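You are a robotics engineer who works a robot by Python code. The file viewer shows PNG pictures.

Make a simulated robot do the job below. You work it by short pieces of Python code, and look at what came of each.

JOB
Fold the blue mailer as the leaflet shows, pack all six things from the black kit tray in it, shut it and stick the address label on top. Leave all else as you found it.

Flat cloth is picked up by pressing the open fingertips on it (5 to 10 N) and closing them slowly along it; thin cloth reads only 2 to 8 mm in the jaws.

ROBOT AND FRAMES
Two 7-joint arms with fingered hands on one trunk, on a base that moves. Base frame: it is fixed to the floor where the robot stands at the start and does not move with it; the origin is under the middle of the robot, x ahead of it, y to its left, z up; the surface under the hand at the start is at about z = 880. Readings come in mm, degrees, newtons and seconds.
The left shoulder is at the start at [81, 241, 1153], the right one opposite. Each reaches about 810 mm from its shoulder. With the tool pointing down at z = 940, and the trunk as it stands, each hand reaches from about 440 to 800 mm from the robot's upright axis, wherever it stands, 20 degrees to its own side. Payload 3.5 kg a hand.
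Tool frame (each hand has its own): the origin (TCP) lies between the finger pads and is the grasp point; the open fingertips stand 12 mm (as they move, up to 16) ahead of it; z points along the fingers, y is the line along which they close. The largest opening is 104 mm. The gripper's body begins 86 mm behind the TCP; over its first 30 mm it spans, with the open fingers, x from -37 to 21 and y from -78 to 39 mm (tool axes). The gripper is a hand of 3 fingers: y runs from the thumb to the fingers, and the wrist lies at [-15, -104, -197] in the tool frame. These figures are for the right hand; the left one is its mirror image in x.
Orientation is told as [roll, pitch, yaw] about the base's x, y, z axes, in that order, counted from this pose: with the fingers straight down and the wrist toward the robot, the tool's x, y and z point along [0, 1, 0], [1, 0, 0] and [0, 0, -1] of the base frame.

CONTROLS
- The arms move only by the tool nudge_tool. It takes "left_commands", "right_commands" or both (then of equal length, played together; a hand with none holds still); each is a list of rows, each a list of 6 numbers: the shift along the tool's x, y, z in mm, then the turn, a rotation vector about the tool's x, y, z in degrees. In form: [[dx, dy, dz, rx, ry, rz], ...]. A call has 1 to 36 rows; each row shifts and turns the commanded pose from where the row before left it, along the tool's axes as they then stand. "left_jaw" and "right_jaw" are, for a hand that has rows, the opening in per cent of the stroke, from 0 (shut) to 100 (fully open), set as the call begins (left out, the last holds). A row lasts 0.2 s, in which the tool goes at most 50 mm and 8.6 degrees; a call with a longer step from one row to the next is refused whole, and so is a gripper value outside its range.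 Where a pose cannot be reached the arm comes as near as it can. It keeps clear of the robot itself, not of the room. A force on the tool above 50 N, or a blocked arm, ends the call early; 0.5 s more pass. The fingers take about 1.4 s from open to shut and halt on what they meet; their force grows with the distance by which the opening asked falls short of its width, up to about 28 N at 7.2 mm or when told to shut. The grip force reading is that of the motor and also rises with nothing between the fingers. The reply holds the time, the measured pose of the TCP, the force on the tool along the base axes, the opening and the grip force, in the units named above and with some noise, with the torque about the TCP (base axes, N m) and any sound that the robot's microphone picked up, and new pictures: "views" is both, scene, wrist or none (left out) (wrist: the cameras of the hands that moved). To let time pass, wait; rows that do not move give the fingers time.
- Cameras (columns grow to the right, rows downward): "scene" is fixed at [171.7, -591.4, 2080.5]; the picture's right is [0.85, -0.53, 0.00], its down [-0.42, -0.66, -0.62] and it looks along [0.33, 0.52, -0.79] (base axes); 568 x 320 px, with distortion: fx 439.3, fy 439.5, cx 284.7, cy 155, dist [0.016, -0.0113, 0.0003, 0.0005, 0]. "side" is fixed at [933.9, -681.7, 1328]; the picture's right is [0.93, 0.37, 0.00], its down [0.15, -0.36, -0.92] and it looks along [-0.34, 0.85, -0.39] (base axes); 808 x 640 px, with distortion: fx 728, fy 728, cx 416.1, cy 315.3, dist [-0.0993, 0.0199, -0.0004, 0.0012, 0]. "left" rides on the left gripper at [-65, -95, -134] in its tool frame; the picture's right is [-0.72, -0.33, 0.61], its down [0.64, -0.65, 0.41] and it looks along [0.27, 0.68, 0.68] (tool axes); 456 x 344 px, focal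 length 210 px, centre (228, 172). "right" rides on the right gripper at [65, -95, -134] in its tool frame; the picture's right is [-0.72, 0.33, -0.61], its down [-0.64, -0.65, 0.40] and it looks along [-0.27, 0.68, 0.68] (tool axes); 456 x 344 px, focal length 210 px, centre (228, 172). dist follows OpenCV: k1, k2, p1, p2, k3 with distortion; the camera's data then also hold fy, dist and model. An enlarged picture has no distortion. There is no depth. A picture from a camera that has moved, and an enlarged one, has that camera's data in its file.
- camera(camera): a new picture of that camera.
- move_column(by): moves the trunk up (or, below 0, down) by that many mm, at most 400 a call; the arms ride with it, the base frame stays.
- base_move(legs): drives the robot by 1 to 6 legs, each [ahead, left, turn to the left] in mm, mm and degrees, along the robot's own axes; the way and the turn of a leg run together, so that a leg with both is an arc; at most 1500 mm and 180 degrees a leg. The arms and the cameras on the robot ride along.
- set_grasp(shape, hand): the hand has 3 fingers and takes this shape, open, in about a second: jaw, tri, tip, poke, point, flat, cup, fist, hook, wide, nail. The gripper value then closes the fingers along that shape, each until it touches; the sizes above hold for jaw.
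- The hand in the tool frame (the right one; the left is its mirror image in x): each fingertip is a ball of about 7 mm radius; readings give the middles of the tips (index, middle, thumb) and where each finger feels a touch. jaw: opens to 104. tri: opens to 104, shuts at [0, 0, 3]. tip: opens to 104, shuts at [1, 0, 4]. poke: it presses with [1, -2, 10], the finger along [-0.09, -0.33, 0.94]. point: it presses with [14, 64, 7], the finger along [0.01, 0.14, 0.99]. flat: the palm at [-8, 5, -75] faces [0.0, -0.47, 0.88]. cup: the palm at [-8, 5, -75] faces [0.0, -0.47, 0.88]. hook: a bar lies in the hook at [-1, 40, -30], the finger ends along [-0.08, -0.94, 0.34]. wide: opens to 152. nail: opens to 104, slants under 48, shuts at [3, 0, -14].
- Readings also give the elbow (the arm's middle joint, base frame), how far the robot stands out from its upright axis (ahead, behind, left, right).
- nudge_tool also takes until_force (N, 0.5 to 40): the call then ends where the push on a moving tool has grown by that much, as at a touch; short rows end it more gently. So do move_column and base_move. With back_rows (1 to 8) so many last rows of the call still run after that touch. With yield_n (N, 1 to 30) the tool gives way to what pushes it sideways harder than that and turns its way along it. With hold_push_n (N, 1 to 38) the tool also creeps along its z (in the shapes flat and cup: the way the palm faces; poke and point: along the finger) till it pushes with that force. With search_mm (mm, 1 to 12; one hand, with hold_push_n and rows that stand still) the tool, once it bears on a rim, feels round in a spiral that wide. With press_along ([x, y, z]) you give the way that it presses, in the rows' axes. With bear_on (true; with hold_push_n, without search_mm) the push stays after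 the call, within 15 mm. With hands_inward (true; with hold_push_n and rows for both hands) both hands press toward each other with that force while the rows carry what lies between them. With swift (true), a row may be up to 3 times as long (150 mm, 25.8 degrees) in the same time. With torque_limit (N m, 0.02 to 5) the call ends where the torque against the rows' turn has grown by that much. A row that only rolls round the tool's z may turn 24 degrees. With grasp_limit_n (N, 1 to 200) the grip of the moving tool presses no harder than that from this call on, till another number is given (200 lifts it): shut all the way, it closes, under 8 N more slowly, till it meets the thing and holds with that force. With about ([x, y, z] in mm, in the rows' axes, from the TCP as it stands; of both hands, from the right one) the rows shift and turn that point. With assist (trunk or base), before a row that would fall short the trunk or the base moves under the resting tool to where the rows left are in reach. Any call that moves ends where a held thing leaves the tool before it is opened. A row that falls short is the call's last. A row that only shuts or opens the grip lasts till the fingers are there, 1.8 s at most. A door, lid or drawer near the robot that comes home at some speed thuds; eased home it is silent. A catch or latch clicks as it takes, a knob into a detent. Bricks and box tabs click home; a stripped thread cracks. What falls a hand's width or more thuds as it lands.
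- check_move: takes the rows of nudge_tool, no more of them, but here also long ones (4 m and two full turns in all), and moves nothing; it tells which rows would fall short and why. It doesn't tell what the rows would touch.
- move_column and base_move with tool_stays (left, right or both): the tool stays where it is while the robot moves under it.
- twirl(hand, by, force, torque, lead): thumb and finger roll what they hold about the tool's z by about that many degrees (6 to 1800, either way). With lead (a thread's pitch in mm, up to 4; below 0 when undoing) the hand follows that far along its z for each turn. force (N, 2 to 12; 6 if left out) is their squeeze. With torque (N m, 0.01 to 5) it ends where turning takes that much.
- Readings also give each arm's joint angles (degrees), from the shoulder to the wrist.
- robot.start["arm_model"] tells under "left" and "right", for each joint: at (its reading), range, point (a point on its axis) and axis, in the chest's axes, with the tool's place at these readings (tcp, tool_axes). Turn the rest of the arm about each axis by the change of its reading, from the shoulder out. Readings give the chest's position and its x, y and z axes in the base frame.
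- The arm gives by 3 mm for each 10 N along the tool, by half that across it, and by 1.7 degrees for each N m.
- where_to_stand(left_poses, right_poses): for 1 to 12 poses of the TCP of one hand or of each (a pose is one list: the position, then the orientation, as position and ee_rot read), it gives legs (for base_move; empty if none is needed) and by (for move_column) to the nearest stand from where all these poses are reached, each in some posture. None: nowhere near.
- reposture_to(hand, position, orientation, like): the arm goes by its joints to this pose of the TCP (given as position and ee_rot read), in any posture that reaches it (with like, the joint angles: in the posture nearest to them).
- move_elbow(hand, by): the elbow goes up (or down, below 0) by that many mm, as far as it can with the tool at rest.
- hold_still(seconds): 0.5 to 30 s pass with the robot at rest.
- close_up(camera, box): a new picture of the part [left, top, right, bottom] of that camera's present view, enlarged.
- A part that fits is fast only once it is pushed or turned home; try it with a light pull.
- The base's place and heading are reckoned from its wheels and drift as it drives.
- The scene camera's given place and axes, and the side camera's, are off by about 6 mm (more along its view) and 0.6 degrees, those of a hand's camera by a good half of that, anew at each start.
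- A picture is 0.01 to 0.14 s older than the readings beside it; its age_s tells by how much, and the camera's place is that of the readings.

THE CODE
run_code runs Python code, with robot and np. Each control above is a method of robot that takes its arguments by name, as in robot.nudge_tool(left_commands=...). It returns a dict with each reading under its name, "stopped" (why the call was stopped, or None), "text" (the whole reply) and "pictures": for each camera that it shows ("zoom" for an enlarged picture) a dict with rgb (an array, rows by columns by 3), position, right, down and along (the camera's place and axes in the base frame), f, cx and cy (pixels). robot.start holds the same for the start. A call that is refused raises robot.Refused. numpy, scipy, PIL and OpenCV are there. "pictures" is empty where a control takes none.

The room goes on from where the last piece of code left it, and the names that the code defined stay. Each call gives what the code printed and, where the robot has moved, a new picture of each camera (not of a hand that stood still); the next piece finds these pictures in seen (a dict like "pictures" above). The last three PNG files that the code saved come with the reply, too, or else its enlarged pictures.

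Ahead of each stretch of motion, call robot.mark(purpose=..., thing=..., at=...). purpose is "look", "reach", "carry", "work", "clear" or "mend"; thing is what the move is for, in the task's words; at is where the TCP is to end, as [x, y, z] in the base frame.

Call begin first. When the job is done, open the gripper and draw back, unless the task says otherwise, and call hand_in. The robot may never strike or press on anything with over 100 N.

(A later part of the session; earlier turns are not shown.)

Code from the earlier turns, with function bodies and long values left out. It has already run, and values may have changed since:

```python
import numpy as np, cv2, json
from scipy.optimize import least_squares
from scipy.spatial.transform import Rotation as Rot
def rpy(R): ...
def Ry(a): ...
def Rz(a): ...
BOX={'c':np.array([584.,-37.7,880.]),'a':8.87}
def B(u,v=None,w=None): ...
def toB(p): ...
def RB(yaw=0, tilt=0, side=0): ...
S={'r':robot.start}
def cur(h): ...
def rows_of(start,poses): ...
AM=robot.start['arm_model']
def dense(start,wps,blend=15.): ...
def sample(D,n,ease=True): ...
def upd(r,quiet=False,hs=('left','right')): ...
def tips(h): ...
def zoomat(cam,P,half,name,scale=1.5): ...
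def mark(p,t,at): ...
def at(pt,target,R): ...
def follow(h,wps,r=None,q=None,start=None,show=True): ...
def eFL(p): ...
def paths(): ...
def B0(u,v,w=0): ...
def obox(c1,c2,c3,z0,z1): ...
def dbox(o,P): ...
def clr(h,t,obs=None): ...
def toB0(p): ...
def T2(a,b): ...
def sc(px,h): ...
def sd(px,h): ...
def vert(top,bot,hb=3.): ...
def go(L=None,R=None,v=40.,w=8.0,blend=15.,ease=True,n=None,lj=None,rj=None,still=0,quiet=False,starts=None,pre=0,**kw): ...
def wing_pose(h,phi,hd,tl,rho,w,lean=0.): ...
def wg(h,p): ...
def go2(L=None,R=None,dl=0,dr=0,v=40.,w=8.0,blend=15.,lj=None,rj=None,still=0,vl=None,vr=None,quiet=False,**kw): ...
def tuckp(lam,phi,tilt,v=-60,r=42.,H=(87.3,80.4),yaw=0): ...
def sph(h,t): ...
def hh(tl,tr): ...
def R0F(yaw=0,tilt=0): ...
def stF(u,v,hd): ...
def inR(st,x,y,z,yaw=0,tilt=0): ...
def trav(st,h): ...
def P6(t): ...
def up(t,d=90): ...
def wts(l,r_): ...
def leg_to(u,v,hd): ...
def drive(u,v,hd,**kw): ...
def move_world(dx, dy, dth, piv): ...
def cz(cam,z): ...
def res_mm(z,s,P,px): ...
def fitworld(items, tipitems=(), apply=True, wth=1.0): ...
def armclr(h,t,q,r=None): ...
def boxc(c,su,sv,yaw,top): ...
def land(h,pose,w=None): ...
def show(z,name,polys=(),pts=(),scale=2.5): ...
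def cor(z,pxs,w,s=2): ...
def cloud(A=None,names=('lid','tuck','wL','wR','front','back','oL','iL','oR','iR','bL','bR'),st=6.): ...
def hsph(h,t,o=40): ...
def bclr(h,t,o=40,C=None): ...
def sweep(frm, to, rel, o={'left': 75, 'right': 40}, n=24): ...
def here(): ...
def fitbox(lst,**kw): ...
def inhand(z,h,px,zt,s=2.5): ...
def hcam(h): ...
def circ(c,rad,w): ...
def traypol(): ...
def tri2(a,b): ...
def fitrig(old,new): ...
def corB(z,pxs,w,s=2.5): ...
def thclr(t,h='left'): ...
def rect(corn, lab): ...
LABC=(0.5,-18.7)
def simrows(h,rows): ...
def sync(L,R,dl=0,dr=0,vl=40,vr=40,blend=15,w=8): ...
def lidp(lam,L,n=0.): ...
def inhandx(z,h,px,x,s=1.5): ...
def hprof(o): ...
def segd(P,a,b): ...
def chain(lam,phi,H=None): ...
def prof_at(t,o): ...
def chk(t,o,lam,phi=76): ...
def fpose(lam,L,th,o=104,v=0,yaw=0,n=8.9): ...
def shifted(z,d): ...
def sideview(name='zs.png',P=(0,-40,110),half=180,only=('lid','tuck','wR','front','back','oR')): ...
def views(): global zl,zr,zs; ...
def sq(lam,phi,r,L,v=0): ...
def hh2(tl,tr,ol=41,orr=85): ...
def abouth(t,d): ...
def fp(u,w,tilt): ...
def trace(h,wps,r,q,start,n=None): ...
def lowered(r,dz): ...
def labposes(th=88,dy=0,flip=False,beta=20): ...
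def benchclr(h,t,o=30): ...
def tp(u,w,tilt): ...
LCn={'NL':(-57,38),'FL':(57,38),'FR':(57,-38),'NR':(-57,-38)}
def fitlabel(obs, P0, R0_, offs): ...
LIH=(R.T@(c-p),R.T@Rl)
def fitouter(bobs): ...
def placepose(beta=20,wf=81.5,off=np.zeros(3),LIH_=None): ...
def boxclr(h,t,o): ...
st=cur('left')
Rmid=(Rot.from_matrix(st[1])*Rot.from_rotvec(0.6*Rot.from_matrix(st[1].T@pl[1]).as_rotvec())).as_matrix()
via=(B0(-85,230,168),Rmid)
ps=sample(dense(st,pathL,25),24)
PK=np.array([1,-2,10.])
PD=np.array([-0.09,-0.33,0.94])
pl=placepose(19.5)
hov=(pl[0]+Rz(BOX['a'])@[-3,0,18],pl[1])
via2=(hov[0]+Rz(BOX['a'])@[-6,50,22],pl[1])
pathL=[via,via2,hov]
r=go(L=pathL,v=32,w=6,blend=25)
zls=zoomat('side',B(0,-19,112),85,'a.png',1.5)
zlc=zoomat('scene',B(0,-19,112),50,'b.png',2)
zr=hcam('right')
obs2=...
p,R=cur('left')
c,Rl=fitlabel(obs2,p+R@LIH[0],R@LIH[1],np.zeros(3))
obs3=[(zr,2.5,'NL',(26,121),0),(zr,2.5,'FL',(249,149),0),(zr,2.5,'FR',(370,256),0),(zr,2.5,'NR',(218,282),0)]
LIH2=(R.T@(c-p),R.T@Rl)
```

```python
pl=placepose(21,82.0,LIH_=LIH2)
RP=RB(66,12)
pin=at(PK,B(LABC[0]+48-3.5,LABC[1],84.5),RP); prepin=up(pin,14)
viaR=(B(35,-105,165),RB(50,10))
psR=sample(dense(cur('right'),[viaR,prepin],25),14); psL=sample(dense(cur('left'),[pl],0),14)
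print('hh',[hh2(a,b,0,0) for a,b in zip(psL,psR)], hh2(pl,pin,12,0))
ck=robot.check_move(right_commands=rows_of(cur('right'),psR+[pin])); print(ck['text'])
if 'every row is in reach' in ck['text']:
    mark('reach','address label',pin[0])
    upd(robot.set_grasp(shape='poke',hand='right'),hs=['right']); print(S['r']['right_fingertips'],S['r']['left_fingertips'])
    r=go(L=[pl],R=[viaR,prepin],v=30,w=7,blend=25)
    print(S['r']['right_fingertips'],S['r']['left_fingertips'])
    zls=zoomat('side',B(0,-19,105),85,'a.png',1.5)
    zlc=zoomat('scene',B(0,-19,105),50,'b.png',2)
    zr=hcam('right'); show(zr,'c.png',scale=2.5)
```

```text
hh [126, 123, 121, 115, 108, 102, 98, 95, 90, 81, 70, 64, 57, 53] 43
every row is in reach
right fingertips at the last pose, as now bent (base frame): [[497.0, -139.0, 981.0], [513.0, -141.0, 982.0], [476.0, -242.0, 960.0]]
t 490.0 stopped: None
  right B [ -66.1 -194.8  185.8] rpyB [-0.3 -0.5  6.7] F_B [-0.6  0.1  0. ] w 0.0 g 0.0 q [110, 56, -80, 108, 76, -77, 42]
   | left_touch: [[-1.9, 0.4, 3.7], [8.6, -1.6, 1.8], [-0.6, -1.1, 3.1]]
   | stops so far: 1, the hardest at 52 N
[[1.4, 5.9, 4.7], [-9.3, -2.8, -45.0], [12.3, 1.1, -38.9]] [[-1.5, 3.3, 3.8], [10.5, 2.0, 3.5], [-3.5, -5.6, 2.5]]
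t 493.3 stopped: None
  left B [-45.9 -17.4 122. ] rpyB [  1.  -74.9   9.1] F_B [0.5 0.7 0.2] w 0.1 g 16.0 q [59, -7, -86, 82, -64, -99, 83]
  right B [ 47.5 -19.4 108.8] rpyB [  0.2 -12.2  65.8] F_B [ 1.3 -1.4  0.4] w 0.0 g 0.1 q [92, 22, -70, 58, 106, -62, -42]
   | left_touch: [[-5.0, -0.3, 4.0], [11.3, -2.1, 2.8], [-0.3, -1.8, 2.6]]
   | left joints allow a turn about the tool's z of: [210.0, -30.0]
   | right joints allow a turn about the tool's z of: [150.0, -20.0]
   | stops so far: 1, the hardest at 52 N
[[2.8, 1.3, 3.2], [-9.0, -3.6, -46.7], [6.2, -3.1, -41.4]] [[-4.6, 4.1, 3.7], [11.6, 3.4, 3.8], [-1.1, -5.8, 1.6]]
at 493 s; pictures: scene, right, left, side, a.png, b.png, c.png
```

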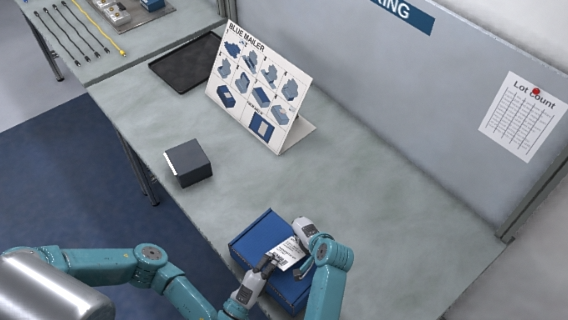

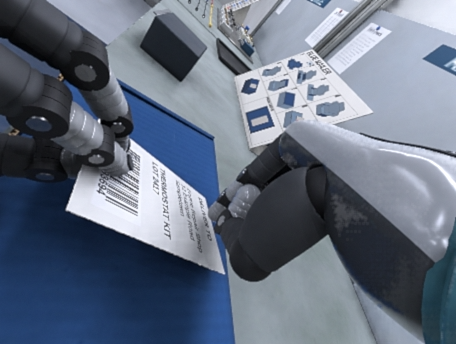

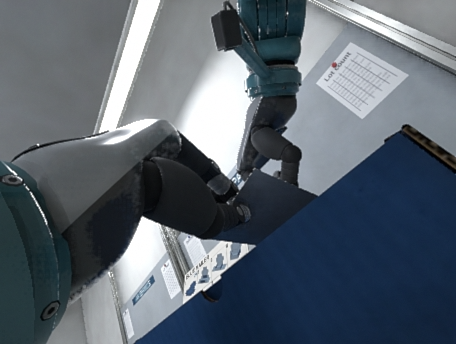

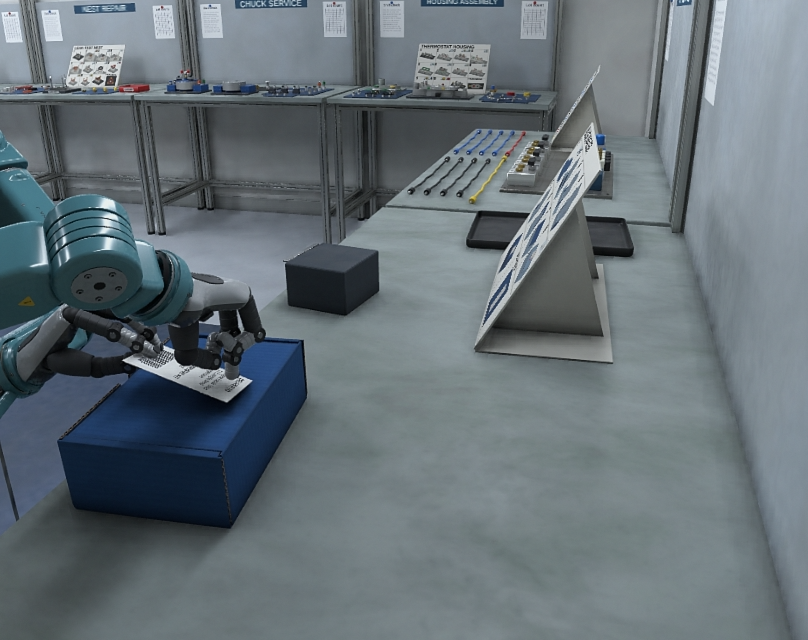

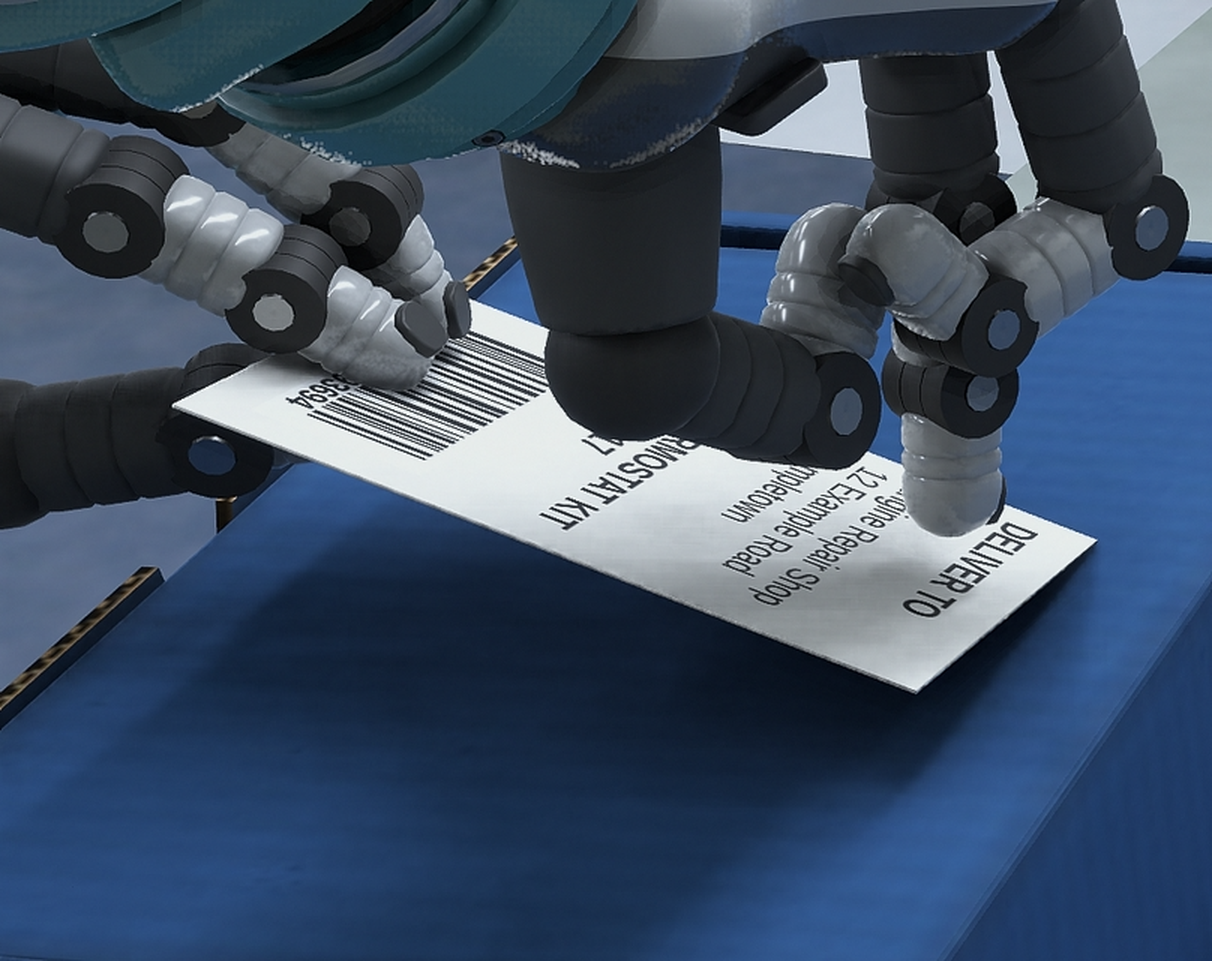

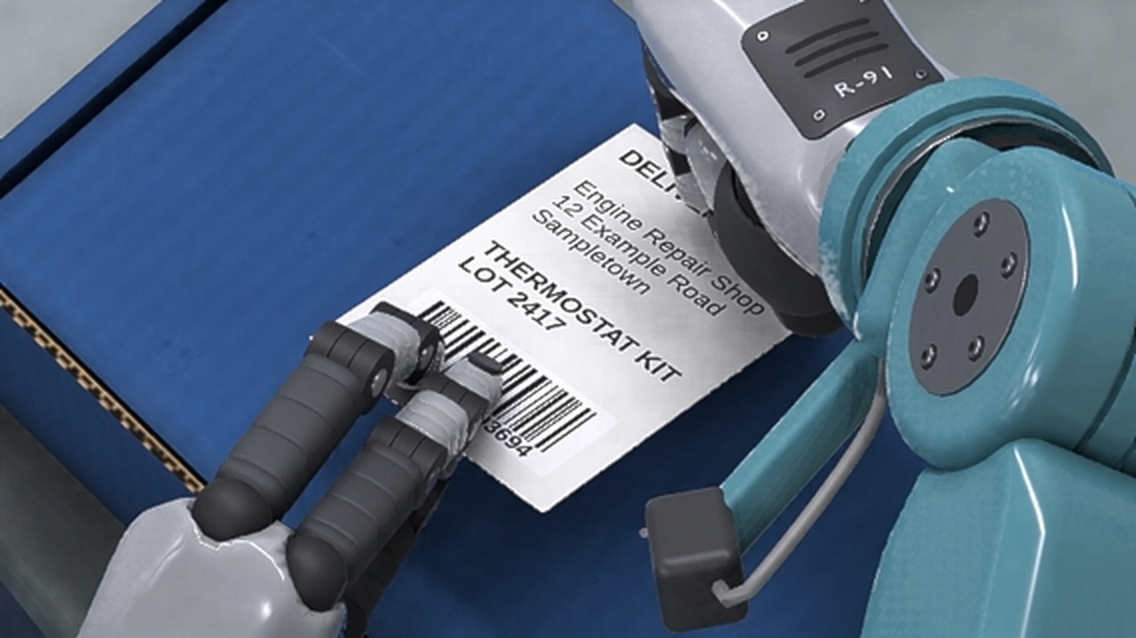

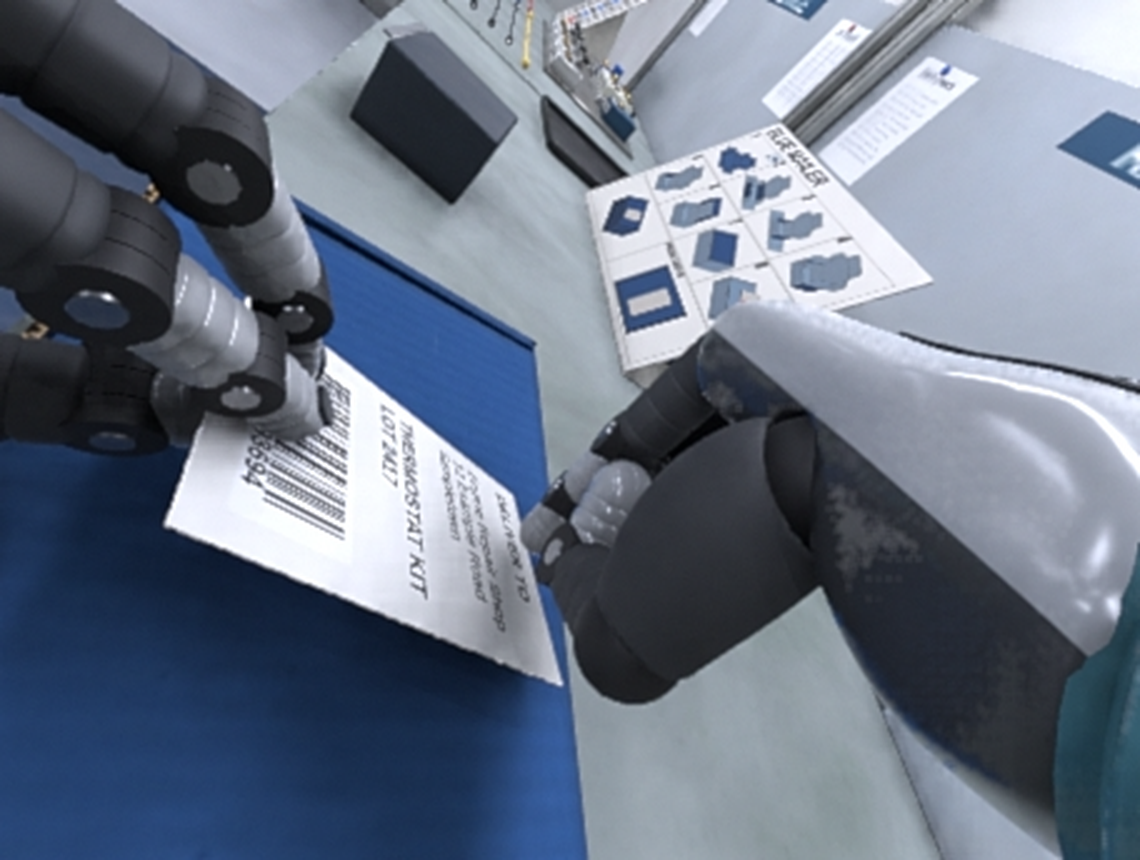

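```python
obs2=[(zls,1.5,'NR',(173,405),1),(zls,1.5,'FR',(917,691),1),(zls,1.5,'FL',(1097,540),1),
      (zlc,2,'FL',(634,124),1),(zlc,2,'NR',(545,513),1)]
p,R=cur('left')
c,Rl=fitlabel(obs2,p+R@LIH2[0],R@LIH2[1],np.zeros(3))
print('centre',toB(c).round(1),'rpy',Rot.from_matrix(Rz(-BOX['a'])@Rl).as_euler('xyz',degrees=True).round(1),'expected',toB(p+R@LIH2[0]).round(1))
for k in LCn: print(k,toB(c+Rl@np.array([*LCn[k],0])).round(1))
obs3=[(zr,2.5,'FL',(514,496),0),(zr,2.5,'FR',(561,685),0),(zr,2.5,'NR',(164,524),0)]
def foff(d): return np.concatenate([res_mm(z,s,c+Rl@np.array([*LCn[k],0])+Rz(BOX['a'])@d,np.array(px,float)) for z,s,k,px,_ in obs3])
o=least_squares(foff,np.zeros(3)); print('right-hand offset',o.x.round(1),o.fun.round(1))
print('right tip',toB(tips('right')[0]).round(1),'left tips',toB(tips('left')).round(1))
def ftip(d): return res_mm(zls,1.5,tips('right')[0]+Rz(BOX['a'])@np.array([d[0],0,d[1]]),np.array([951,490.]))
print('tip in side cam offset',least_squares(ftip,np.zeros(2)).x.round(1))
show(zls,'a.png',polys=[[B(LABC[0]+a,LABC[1]+b,80) for a,b in((-57,38),(57,38),(57,-38),(-57,-38))],[B(a,b,w) for a,b,w in((-80,115,77.5),(83,115,80.5),(83,-115,80.5),(-80,-115,77.5))]],pts=list(tips('right'))+list(tips('left')),scale=1.5)
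```

```text
res [-0.4  0.2  0.1  0.  -0.2  0.2  0.  -0.3 -0.  -0.4]
centre [  6.3 -19.4 106.2] rpy [-12.5  17.8  -1.8] expected [  2.7 -18.6 103.1]
NL [-49.3  19.5 115.8]
FL [59.1 16.1 81. ]
FR [ 61.9 -58.2  96.6]
NR [-46.6 -54.9 131.4]
right-hand offset [-5.8 -3.3  2.3] [-1.1 -1.   1.1 -0.4  0.1  1.4]
right tip [ 45.7 -16.5 106. ] left tips [[-40.5 -21.2 125. ]
 [-43.5  -5.2 124.3]
 [-45.7 -18.5 116. ]]
tip in side cam offset [5.4 0.1]
at 493 s; pictures: a.png
```

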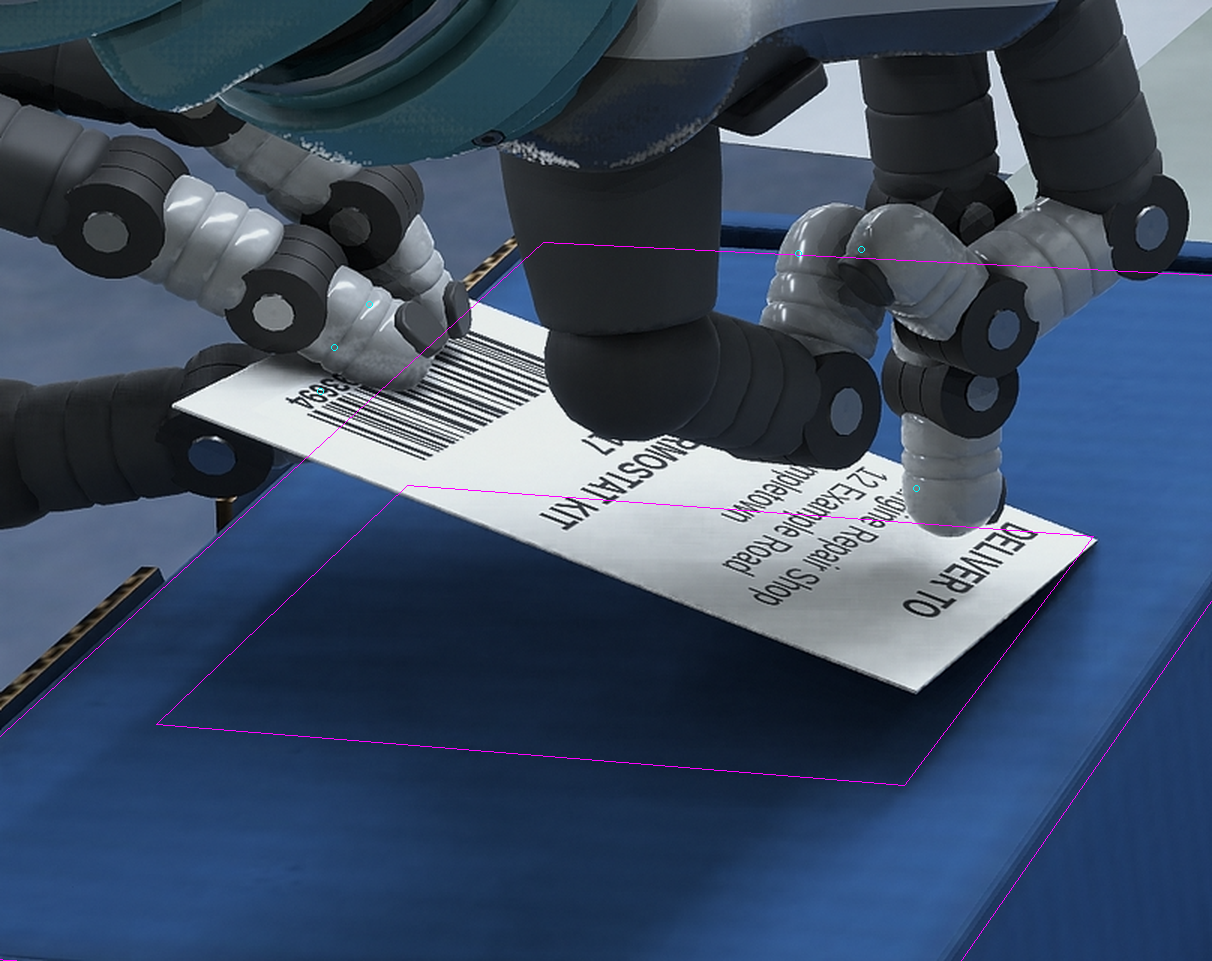

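```python
p,R=cur('left')
FLw=c+Rl@np.array([*LCn['FL'],0]); ax_=FLw-p-Rz(BOX['a'])@[8,0,0]; ax_/=np.linalg.norm(ax_)
Q=Rot.from_rotvec(np.radians(9)*ax_).as_matrix()
tl=(p,Q@R)
print('box clearance',boxclr('left',tl,0),boxclr('left',tl,12))
FRw=c+Rl@np.array([*LCn['FR'],0]); print('FR goes to',toB(FLw+Q@(FRw-FLw)).round(1))
pr,Rr=cur('right'); tr=(pr+Rz(BOX['a'])@[-2,-5,-6],Rr)
mark('work','address label',pr+Rz(BOX['a'])@[-2,-5,-14])
r=go(L=[tl],R=[tr],v=10,w=4,n=3)
dn=[float(x) for x in cur('right')[1].T@[0,0,-1]]
r=upd(robot.nudge_tool(right_commands=[[0.]*6]*3,hold_push_n=3,press_along=dn,bear_on=True))
print('right tip',toB(tips('right')[0]).round(1),S['r']['right_fingertips'],S['r']['left_fingertips'])
zls=zoomat('side',B(0,-19,100),85,'a.png',1.5)
zlc=zoomat('scene',B(0,-19,100),50,'b.png',2)
zr=hcam('right'); show(zr,'c.png',scale=2.5)
```

```text
box clearance (np.float64(16.6), 17, array([-89., -21., 110.])) (np.float64(13.8), 17, array([-90., -20., 107.]))
FR goes to [ 58.  -59.7  86.2]
t 494.2 stopped: None
  left B [-43.9 -17.4 121.8] rpyB [ 27.4 -71.3 -19.5] F_B [ 0.7 -0.3 -0.5] w 0.1 g 15.9 q [62, -3, -88, 89, -59, -96, 75]
  right B [ 45.7 -23.6 103.7] rpyB [  0.3 -12.2  65.6] F_B [-0.8  0.   0.4] w 0.0 g 0.1 q [91, 23, -70, 59, 106, -61, -42]
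   | left_touch: [[-5.0, -0.7, 3.9], [10.9, -2.2, 3.2], [0.0, -1.4, 2.8]]
   | left joints allow a turn about the tool's z of: [200.0, -40.0]
   | right joints allow a turn about the tool's z of: [150.0, -20.0]
   | stops so far: 1, the hardest at 52 N
t 495.1 stopped: None
  left B [-43.9 -17.8 122.1] rpyB [ 27.  -71.2 -19.2] F_B [0.4 0.  0.2] w 0.1 g 16.2 q [62, -3, -87, 89, -59, -96, 75]
  right B [ 46.3 -25.4  98.8] rpyB [  0.3 -12.2  65.6] F_B [0.1 0.3 0.4] w 0.0 g 0.0 q [91, 23, -70, 58, 105, -61, -43]
   | left_mean force: [0.04, 0.04, 0.01]
   | left_touch: [[-4.9, -0.3, 4.0], [11.6, -1.8, 3.5], [0.2, -2.0, 2.5]]
   | right_mean force: [0.04, -0.14, -0.19]
   | right_still pressing with: 3
   | right joints allow a turn about the tool's z of: [150.0, -20.0]
   | stops so far: 1, the hardest at 52 N
right tip [ 44.5 -22.5  96. ] [[2.8, 1.3, 3.2], [-9.0, -3.6, -46.7], [6.2, -3.1, -41.4]] [[-4.6, 4.1, 3.7], [11.6, 3.4, 3.8], [-1.1, -5.8, 1.6]]
at 495 s; pictures: scene, right, left, side, a.png, b.png, c.png
```

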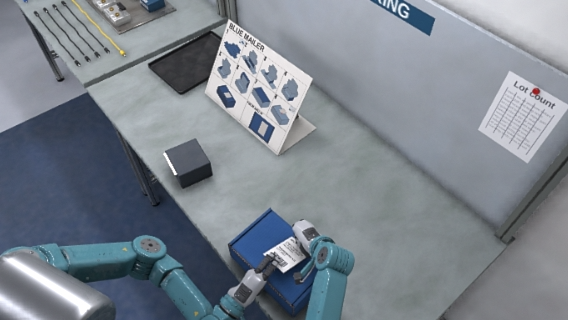

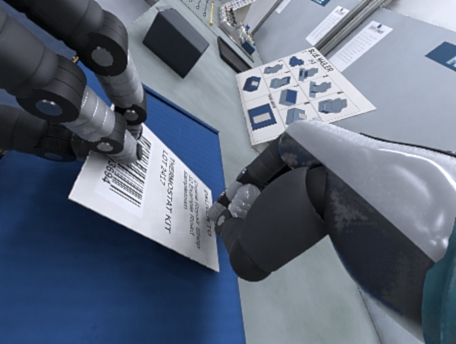

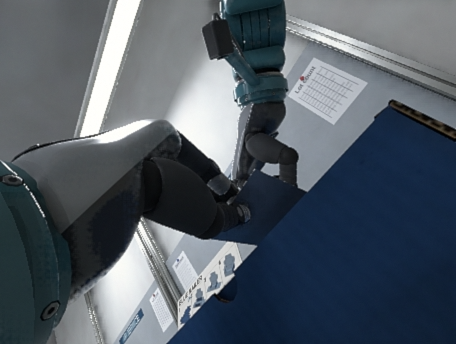

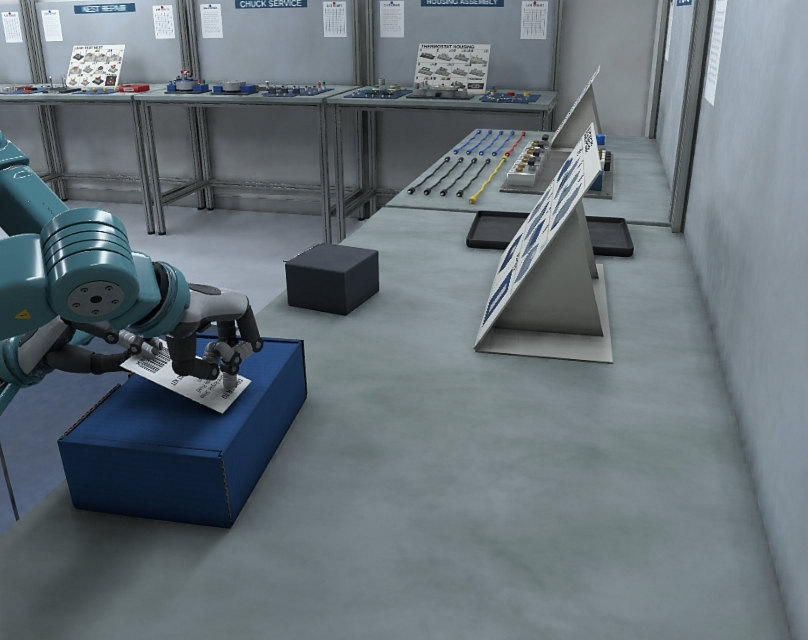

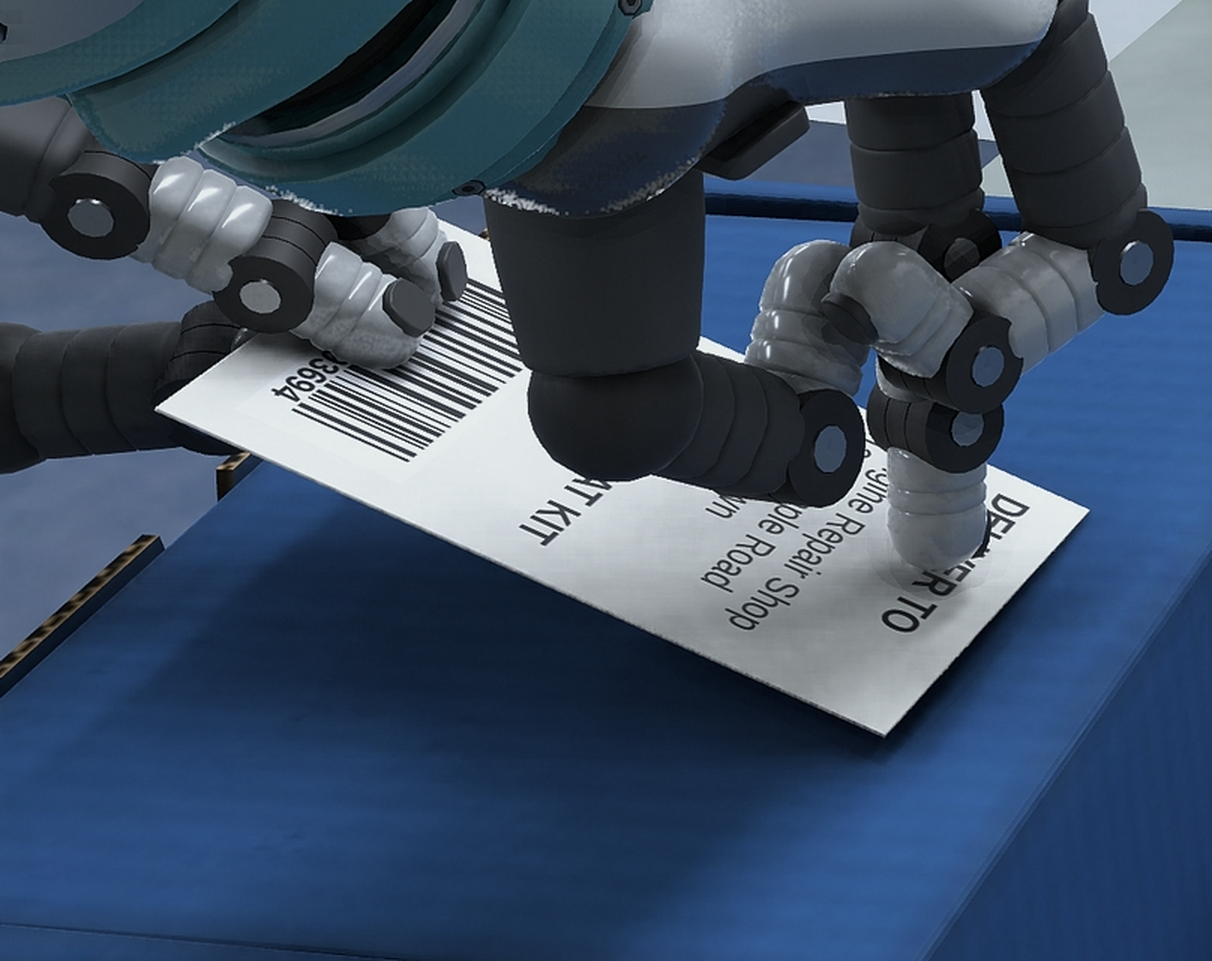

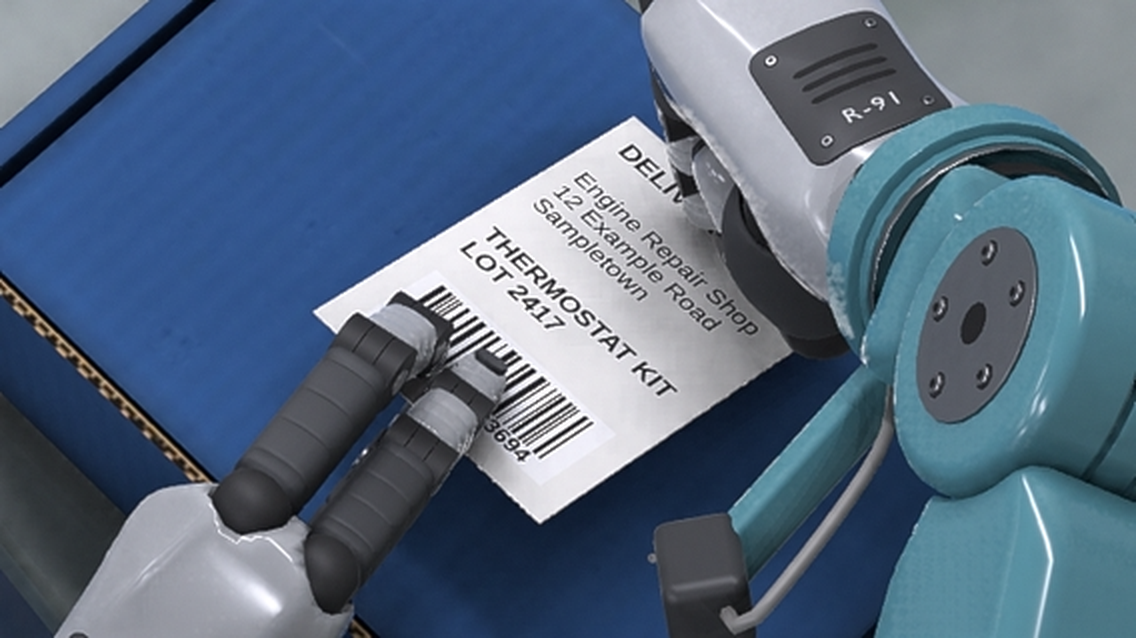

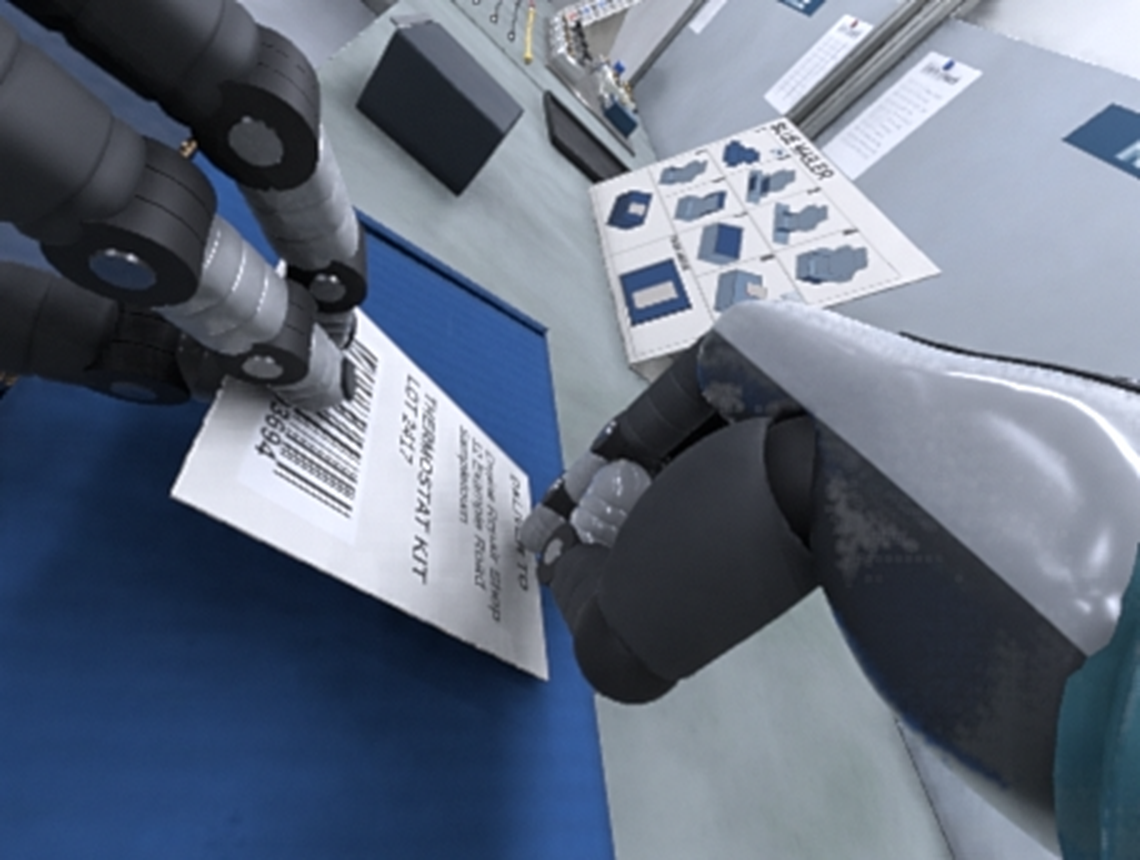

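```python
obs2=[(zls,1.5,'NR',(155,408),1),(zls,1.5,'FR',(885,736),1),(zls,1.5,'FL',(1089,510),1),
      (zlc,2,'FL',(634,116),1),(zlc,2,'NR',(540,523),1),(zlc,2,'NL',(313,314),1)]
c,Rl=fitlabel(obs2,c,Rl,np.zeros(3))
print('centre',toB(c).round(1),'rpy',Rot.from_matrix(Rz(-BOX['a'])@Rl).as_euler('xyz',degrees=True).round(1))
for k in LCn: print(k,toB(c+Rl@np.array([*LCn[k],0])).round(1))
print('left tips',toB(tips('left')).round(1))
```

```text
res [-0.4  0.4  0.  -0.3 -0.1  0.2 -0.1  0.  -0.  -0.2  0.2 -0.4]
centre [  4.3 -20.4 103.5] rpy [-3.6 20.9 -2.3]
NL [-48.2  19.7 121.6]
FL [58.2 15.4 80.9]
FR [ 56.8 -60.5  85.4]
NR [-49.6 -56.2 126.1]
left tips [[-38.7 -22.2 124.2]
 [-40.6  -6.1 125.9]
 [-44.1 -18.  116. ]]
at 495 s; pictures: none, as the robot has not moved
```

```python
r=upd(robot.nudge_tool(right_commands=[[0.]*6]*5,hold_push_n=3,press_along=dn,bear_on=True))
print('right tip',toB(tips('right')[0]).round(1),S['r']['right_fingertips'],S['r']['left_fingertips'])
zls=zoomat('side',B(0,-19,100),85,'a.png',1.5)
zlc=zoomat('scene',B(0,-19,100),50,'b.png',2)
```

```text
t 496.4 stopped: None
  left B [-44.2 -17.8 122.1] rpyB [ 27.  -71.2 -19.3] F_B [-0.6 -0.9 -0.8] w 0.1 g 16.1 q [62, -3, -87, 89, -59, -96, 75]
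  right B [ 46.2 -23.4  94.8] rpyB [  0.2 -12.4  65.6] F_B [-0.  -1.3  2. ] w 0.0 g 0.1 q [90, 23, -70, 58, 105, -61, -43]
   | left_mean force: [0.24, 0.07, 0.13]
   | left_touch: [[-5.4, 0.0, 4.0], [10.9, -2.4, 2.7], [0.2, -1.0, 3.7]]
   | right_mean force: [-0.1, -0.01, 0.81]
   | right_still pressing with: 3
   | right_touch: [[5.0, 3.7, 11.0], -, -]
   | right joints allow a turn about the tool's z of: [150.0, -20.0]
   | stops so far: 1, the hardest at 52 N
right tip [ 45.6 -21.   92.3] [[1.5, 1.3, 2.9], [-9.0, -3.6, -46.7], [6.2, -3.1, -41.4]] [[-4.6, 4.1, 3.7], [12.4, 3.2, 3.8], [-1.1, -5.8, 1.6]]
at 496 s; pictures: scene, right, side, a.png, b.png
```

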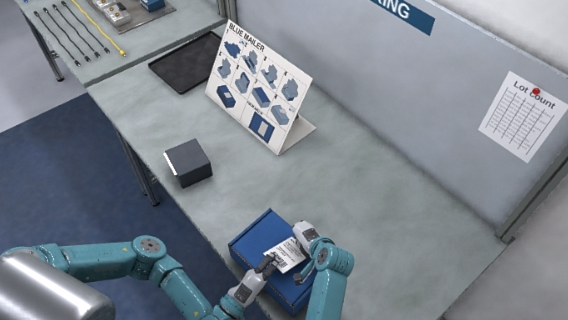

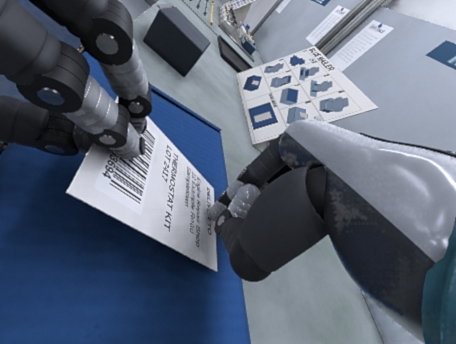

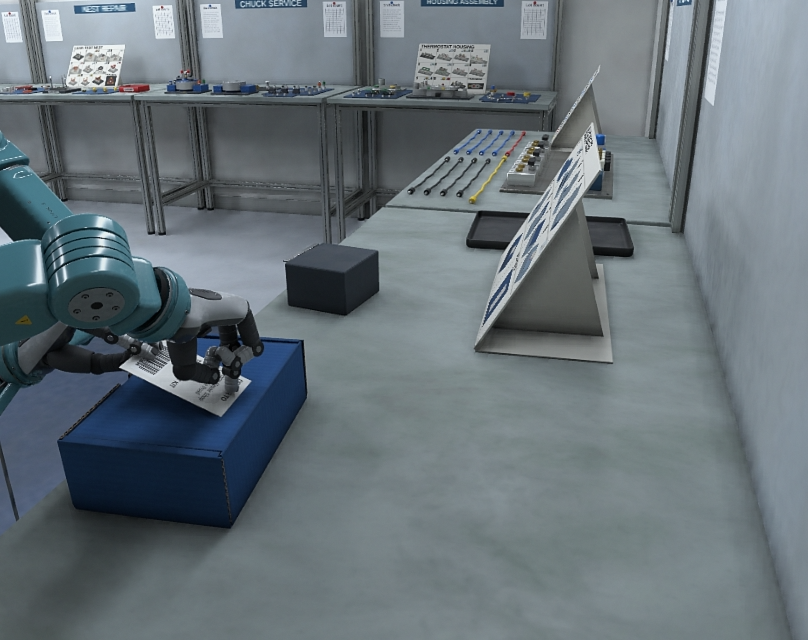

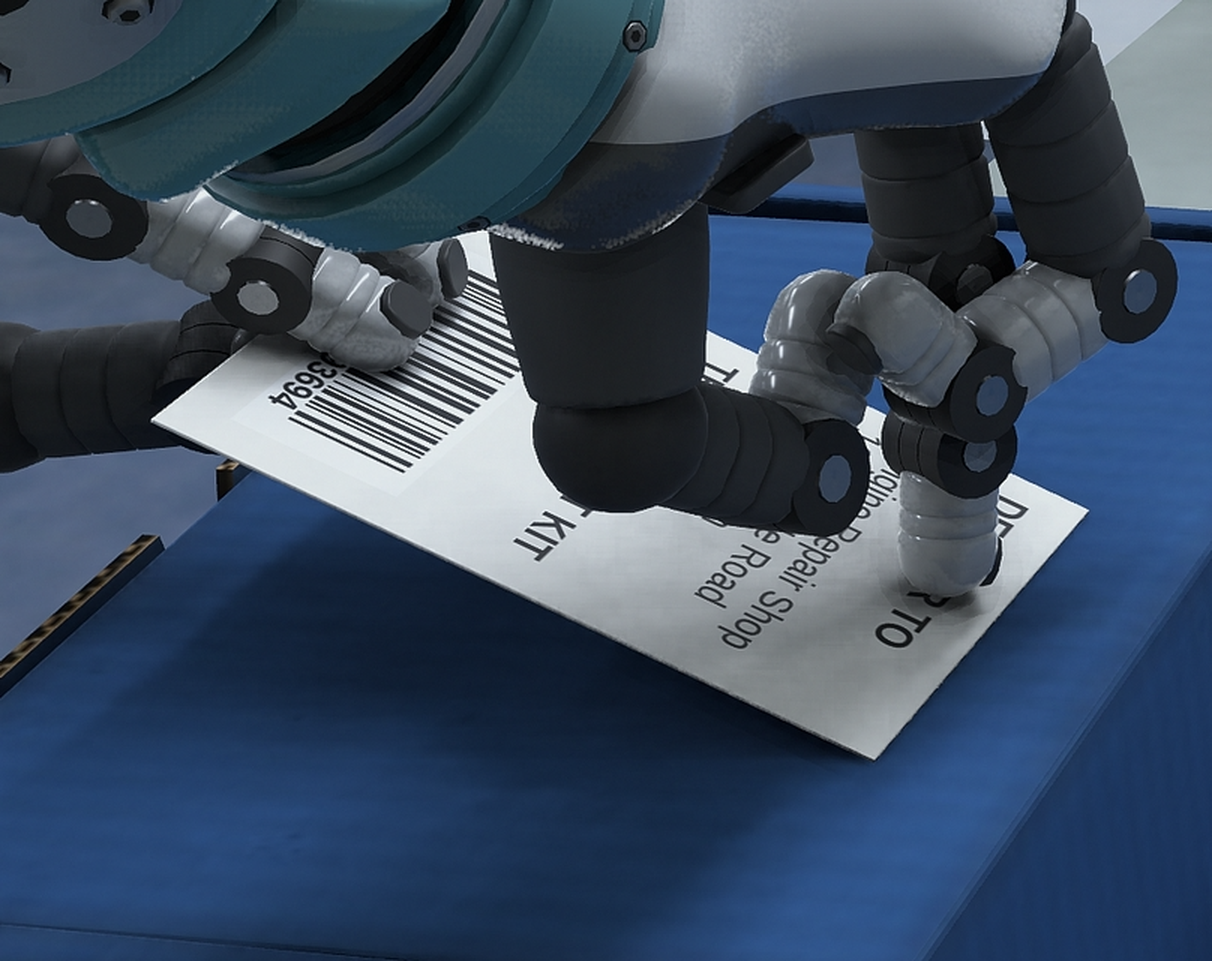

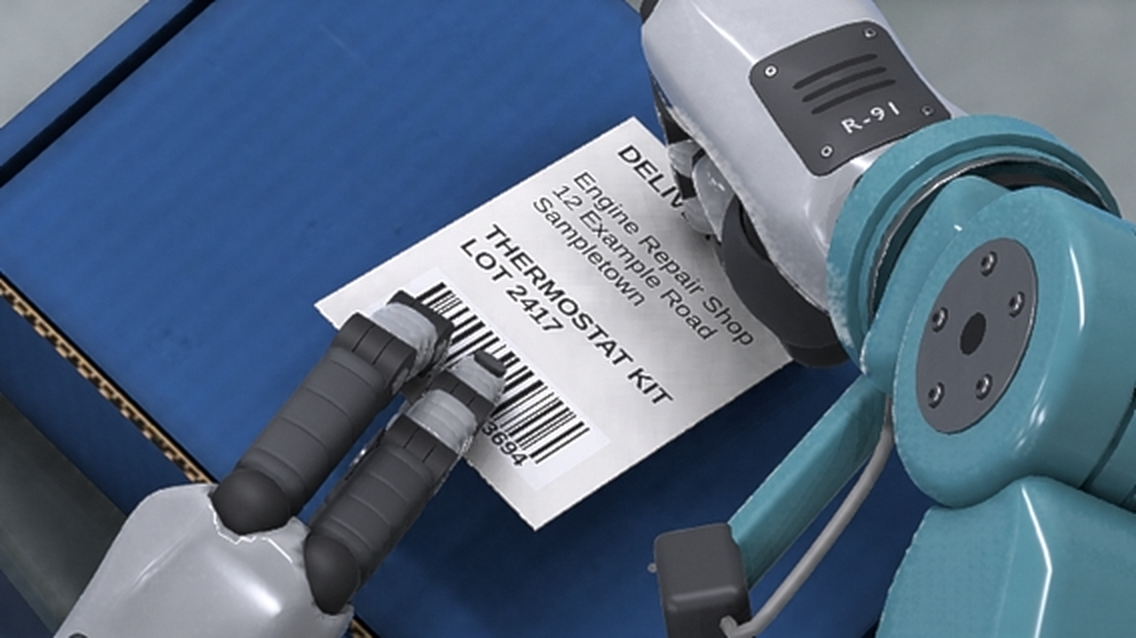

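```python
p,R=cur('left'); Rb=Rz(BOX['a'])
steps=[[0,0,0]]*2+[[-2,0,0],[-3.5,0,0],[-4,0,0],[-4,0,0],[-4,0,0],[-5,0,0.5],[-6,0,1.5],[-6,0,2.5]]
mark('clear','address label',p+Rb@np.sum(steps,axis=0))
rows=[[float(x) for x in R.T@Rb@np.array(s,float)]+[0.,0.,0.] for s in steps]
r=upd(robot.nudge_tool(left_commands=rows,left_jaw=6))
print('right tip',toB(tips('right')[0]).round(1),S['r']['right_fingertips'],S['r']['left_fingertips'])
zls=zoomat('side',B(0,-19,92),85,'a.png',1.5)
zlc=zoomat('scene',B(0,-19,92),50,'b.png',2)
zr=hcam('right'); show(zr,'c.png',scale=2.5)
```

```text
t 499.8 stopped: None
  left B [-78.7 -18.2 126.2] rpyB [ 26.8 -71.3 -19.2] F_B [ 0.4 -0.4 -0.4] w 10.1 g 0.0 q [60, -4, -89, 94, -62, -100, 71]
  right B [ 45.9 -24.1  91.6] rpyB [  0.3 -12.3  65.5] F_B [-0.9 -0.4  2.3] w 0.0 g 0.0 q [90, 23, -70, 59, 105, -60, -43]
   | right_still pressing with: 3
   | right_touch: [[4.8, 1.1, 9.4], -, -]
   | left joints allow a turn about the tool's z of: [210.0, -40.0]
   | stops so far: 1, the hardest at 52 N
right tip [ 42.9 -23.8  90.3] [[2.8, -1.2, 1.1], [-9.0, -3.6, -46.7], [6.2, -3.1, -41.4]] [[-6.1, 12.3, 4.0], [11.0, 10.9, 4.8], [0.2, -13.7, 3.3]]
at 500 s; pictures: scene, right, left, side, a.png, b.png, c.png
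```

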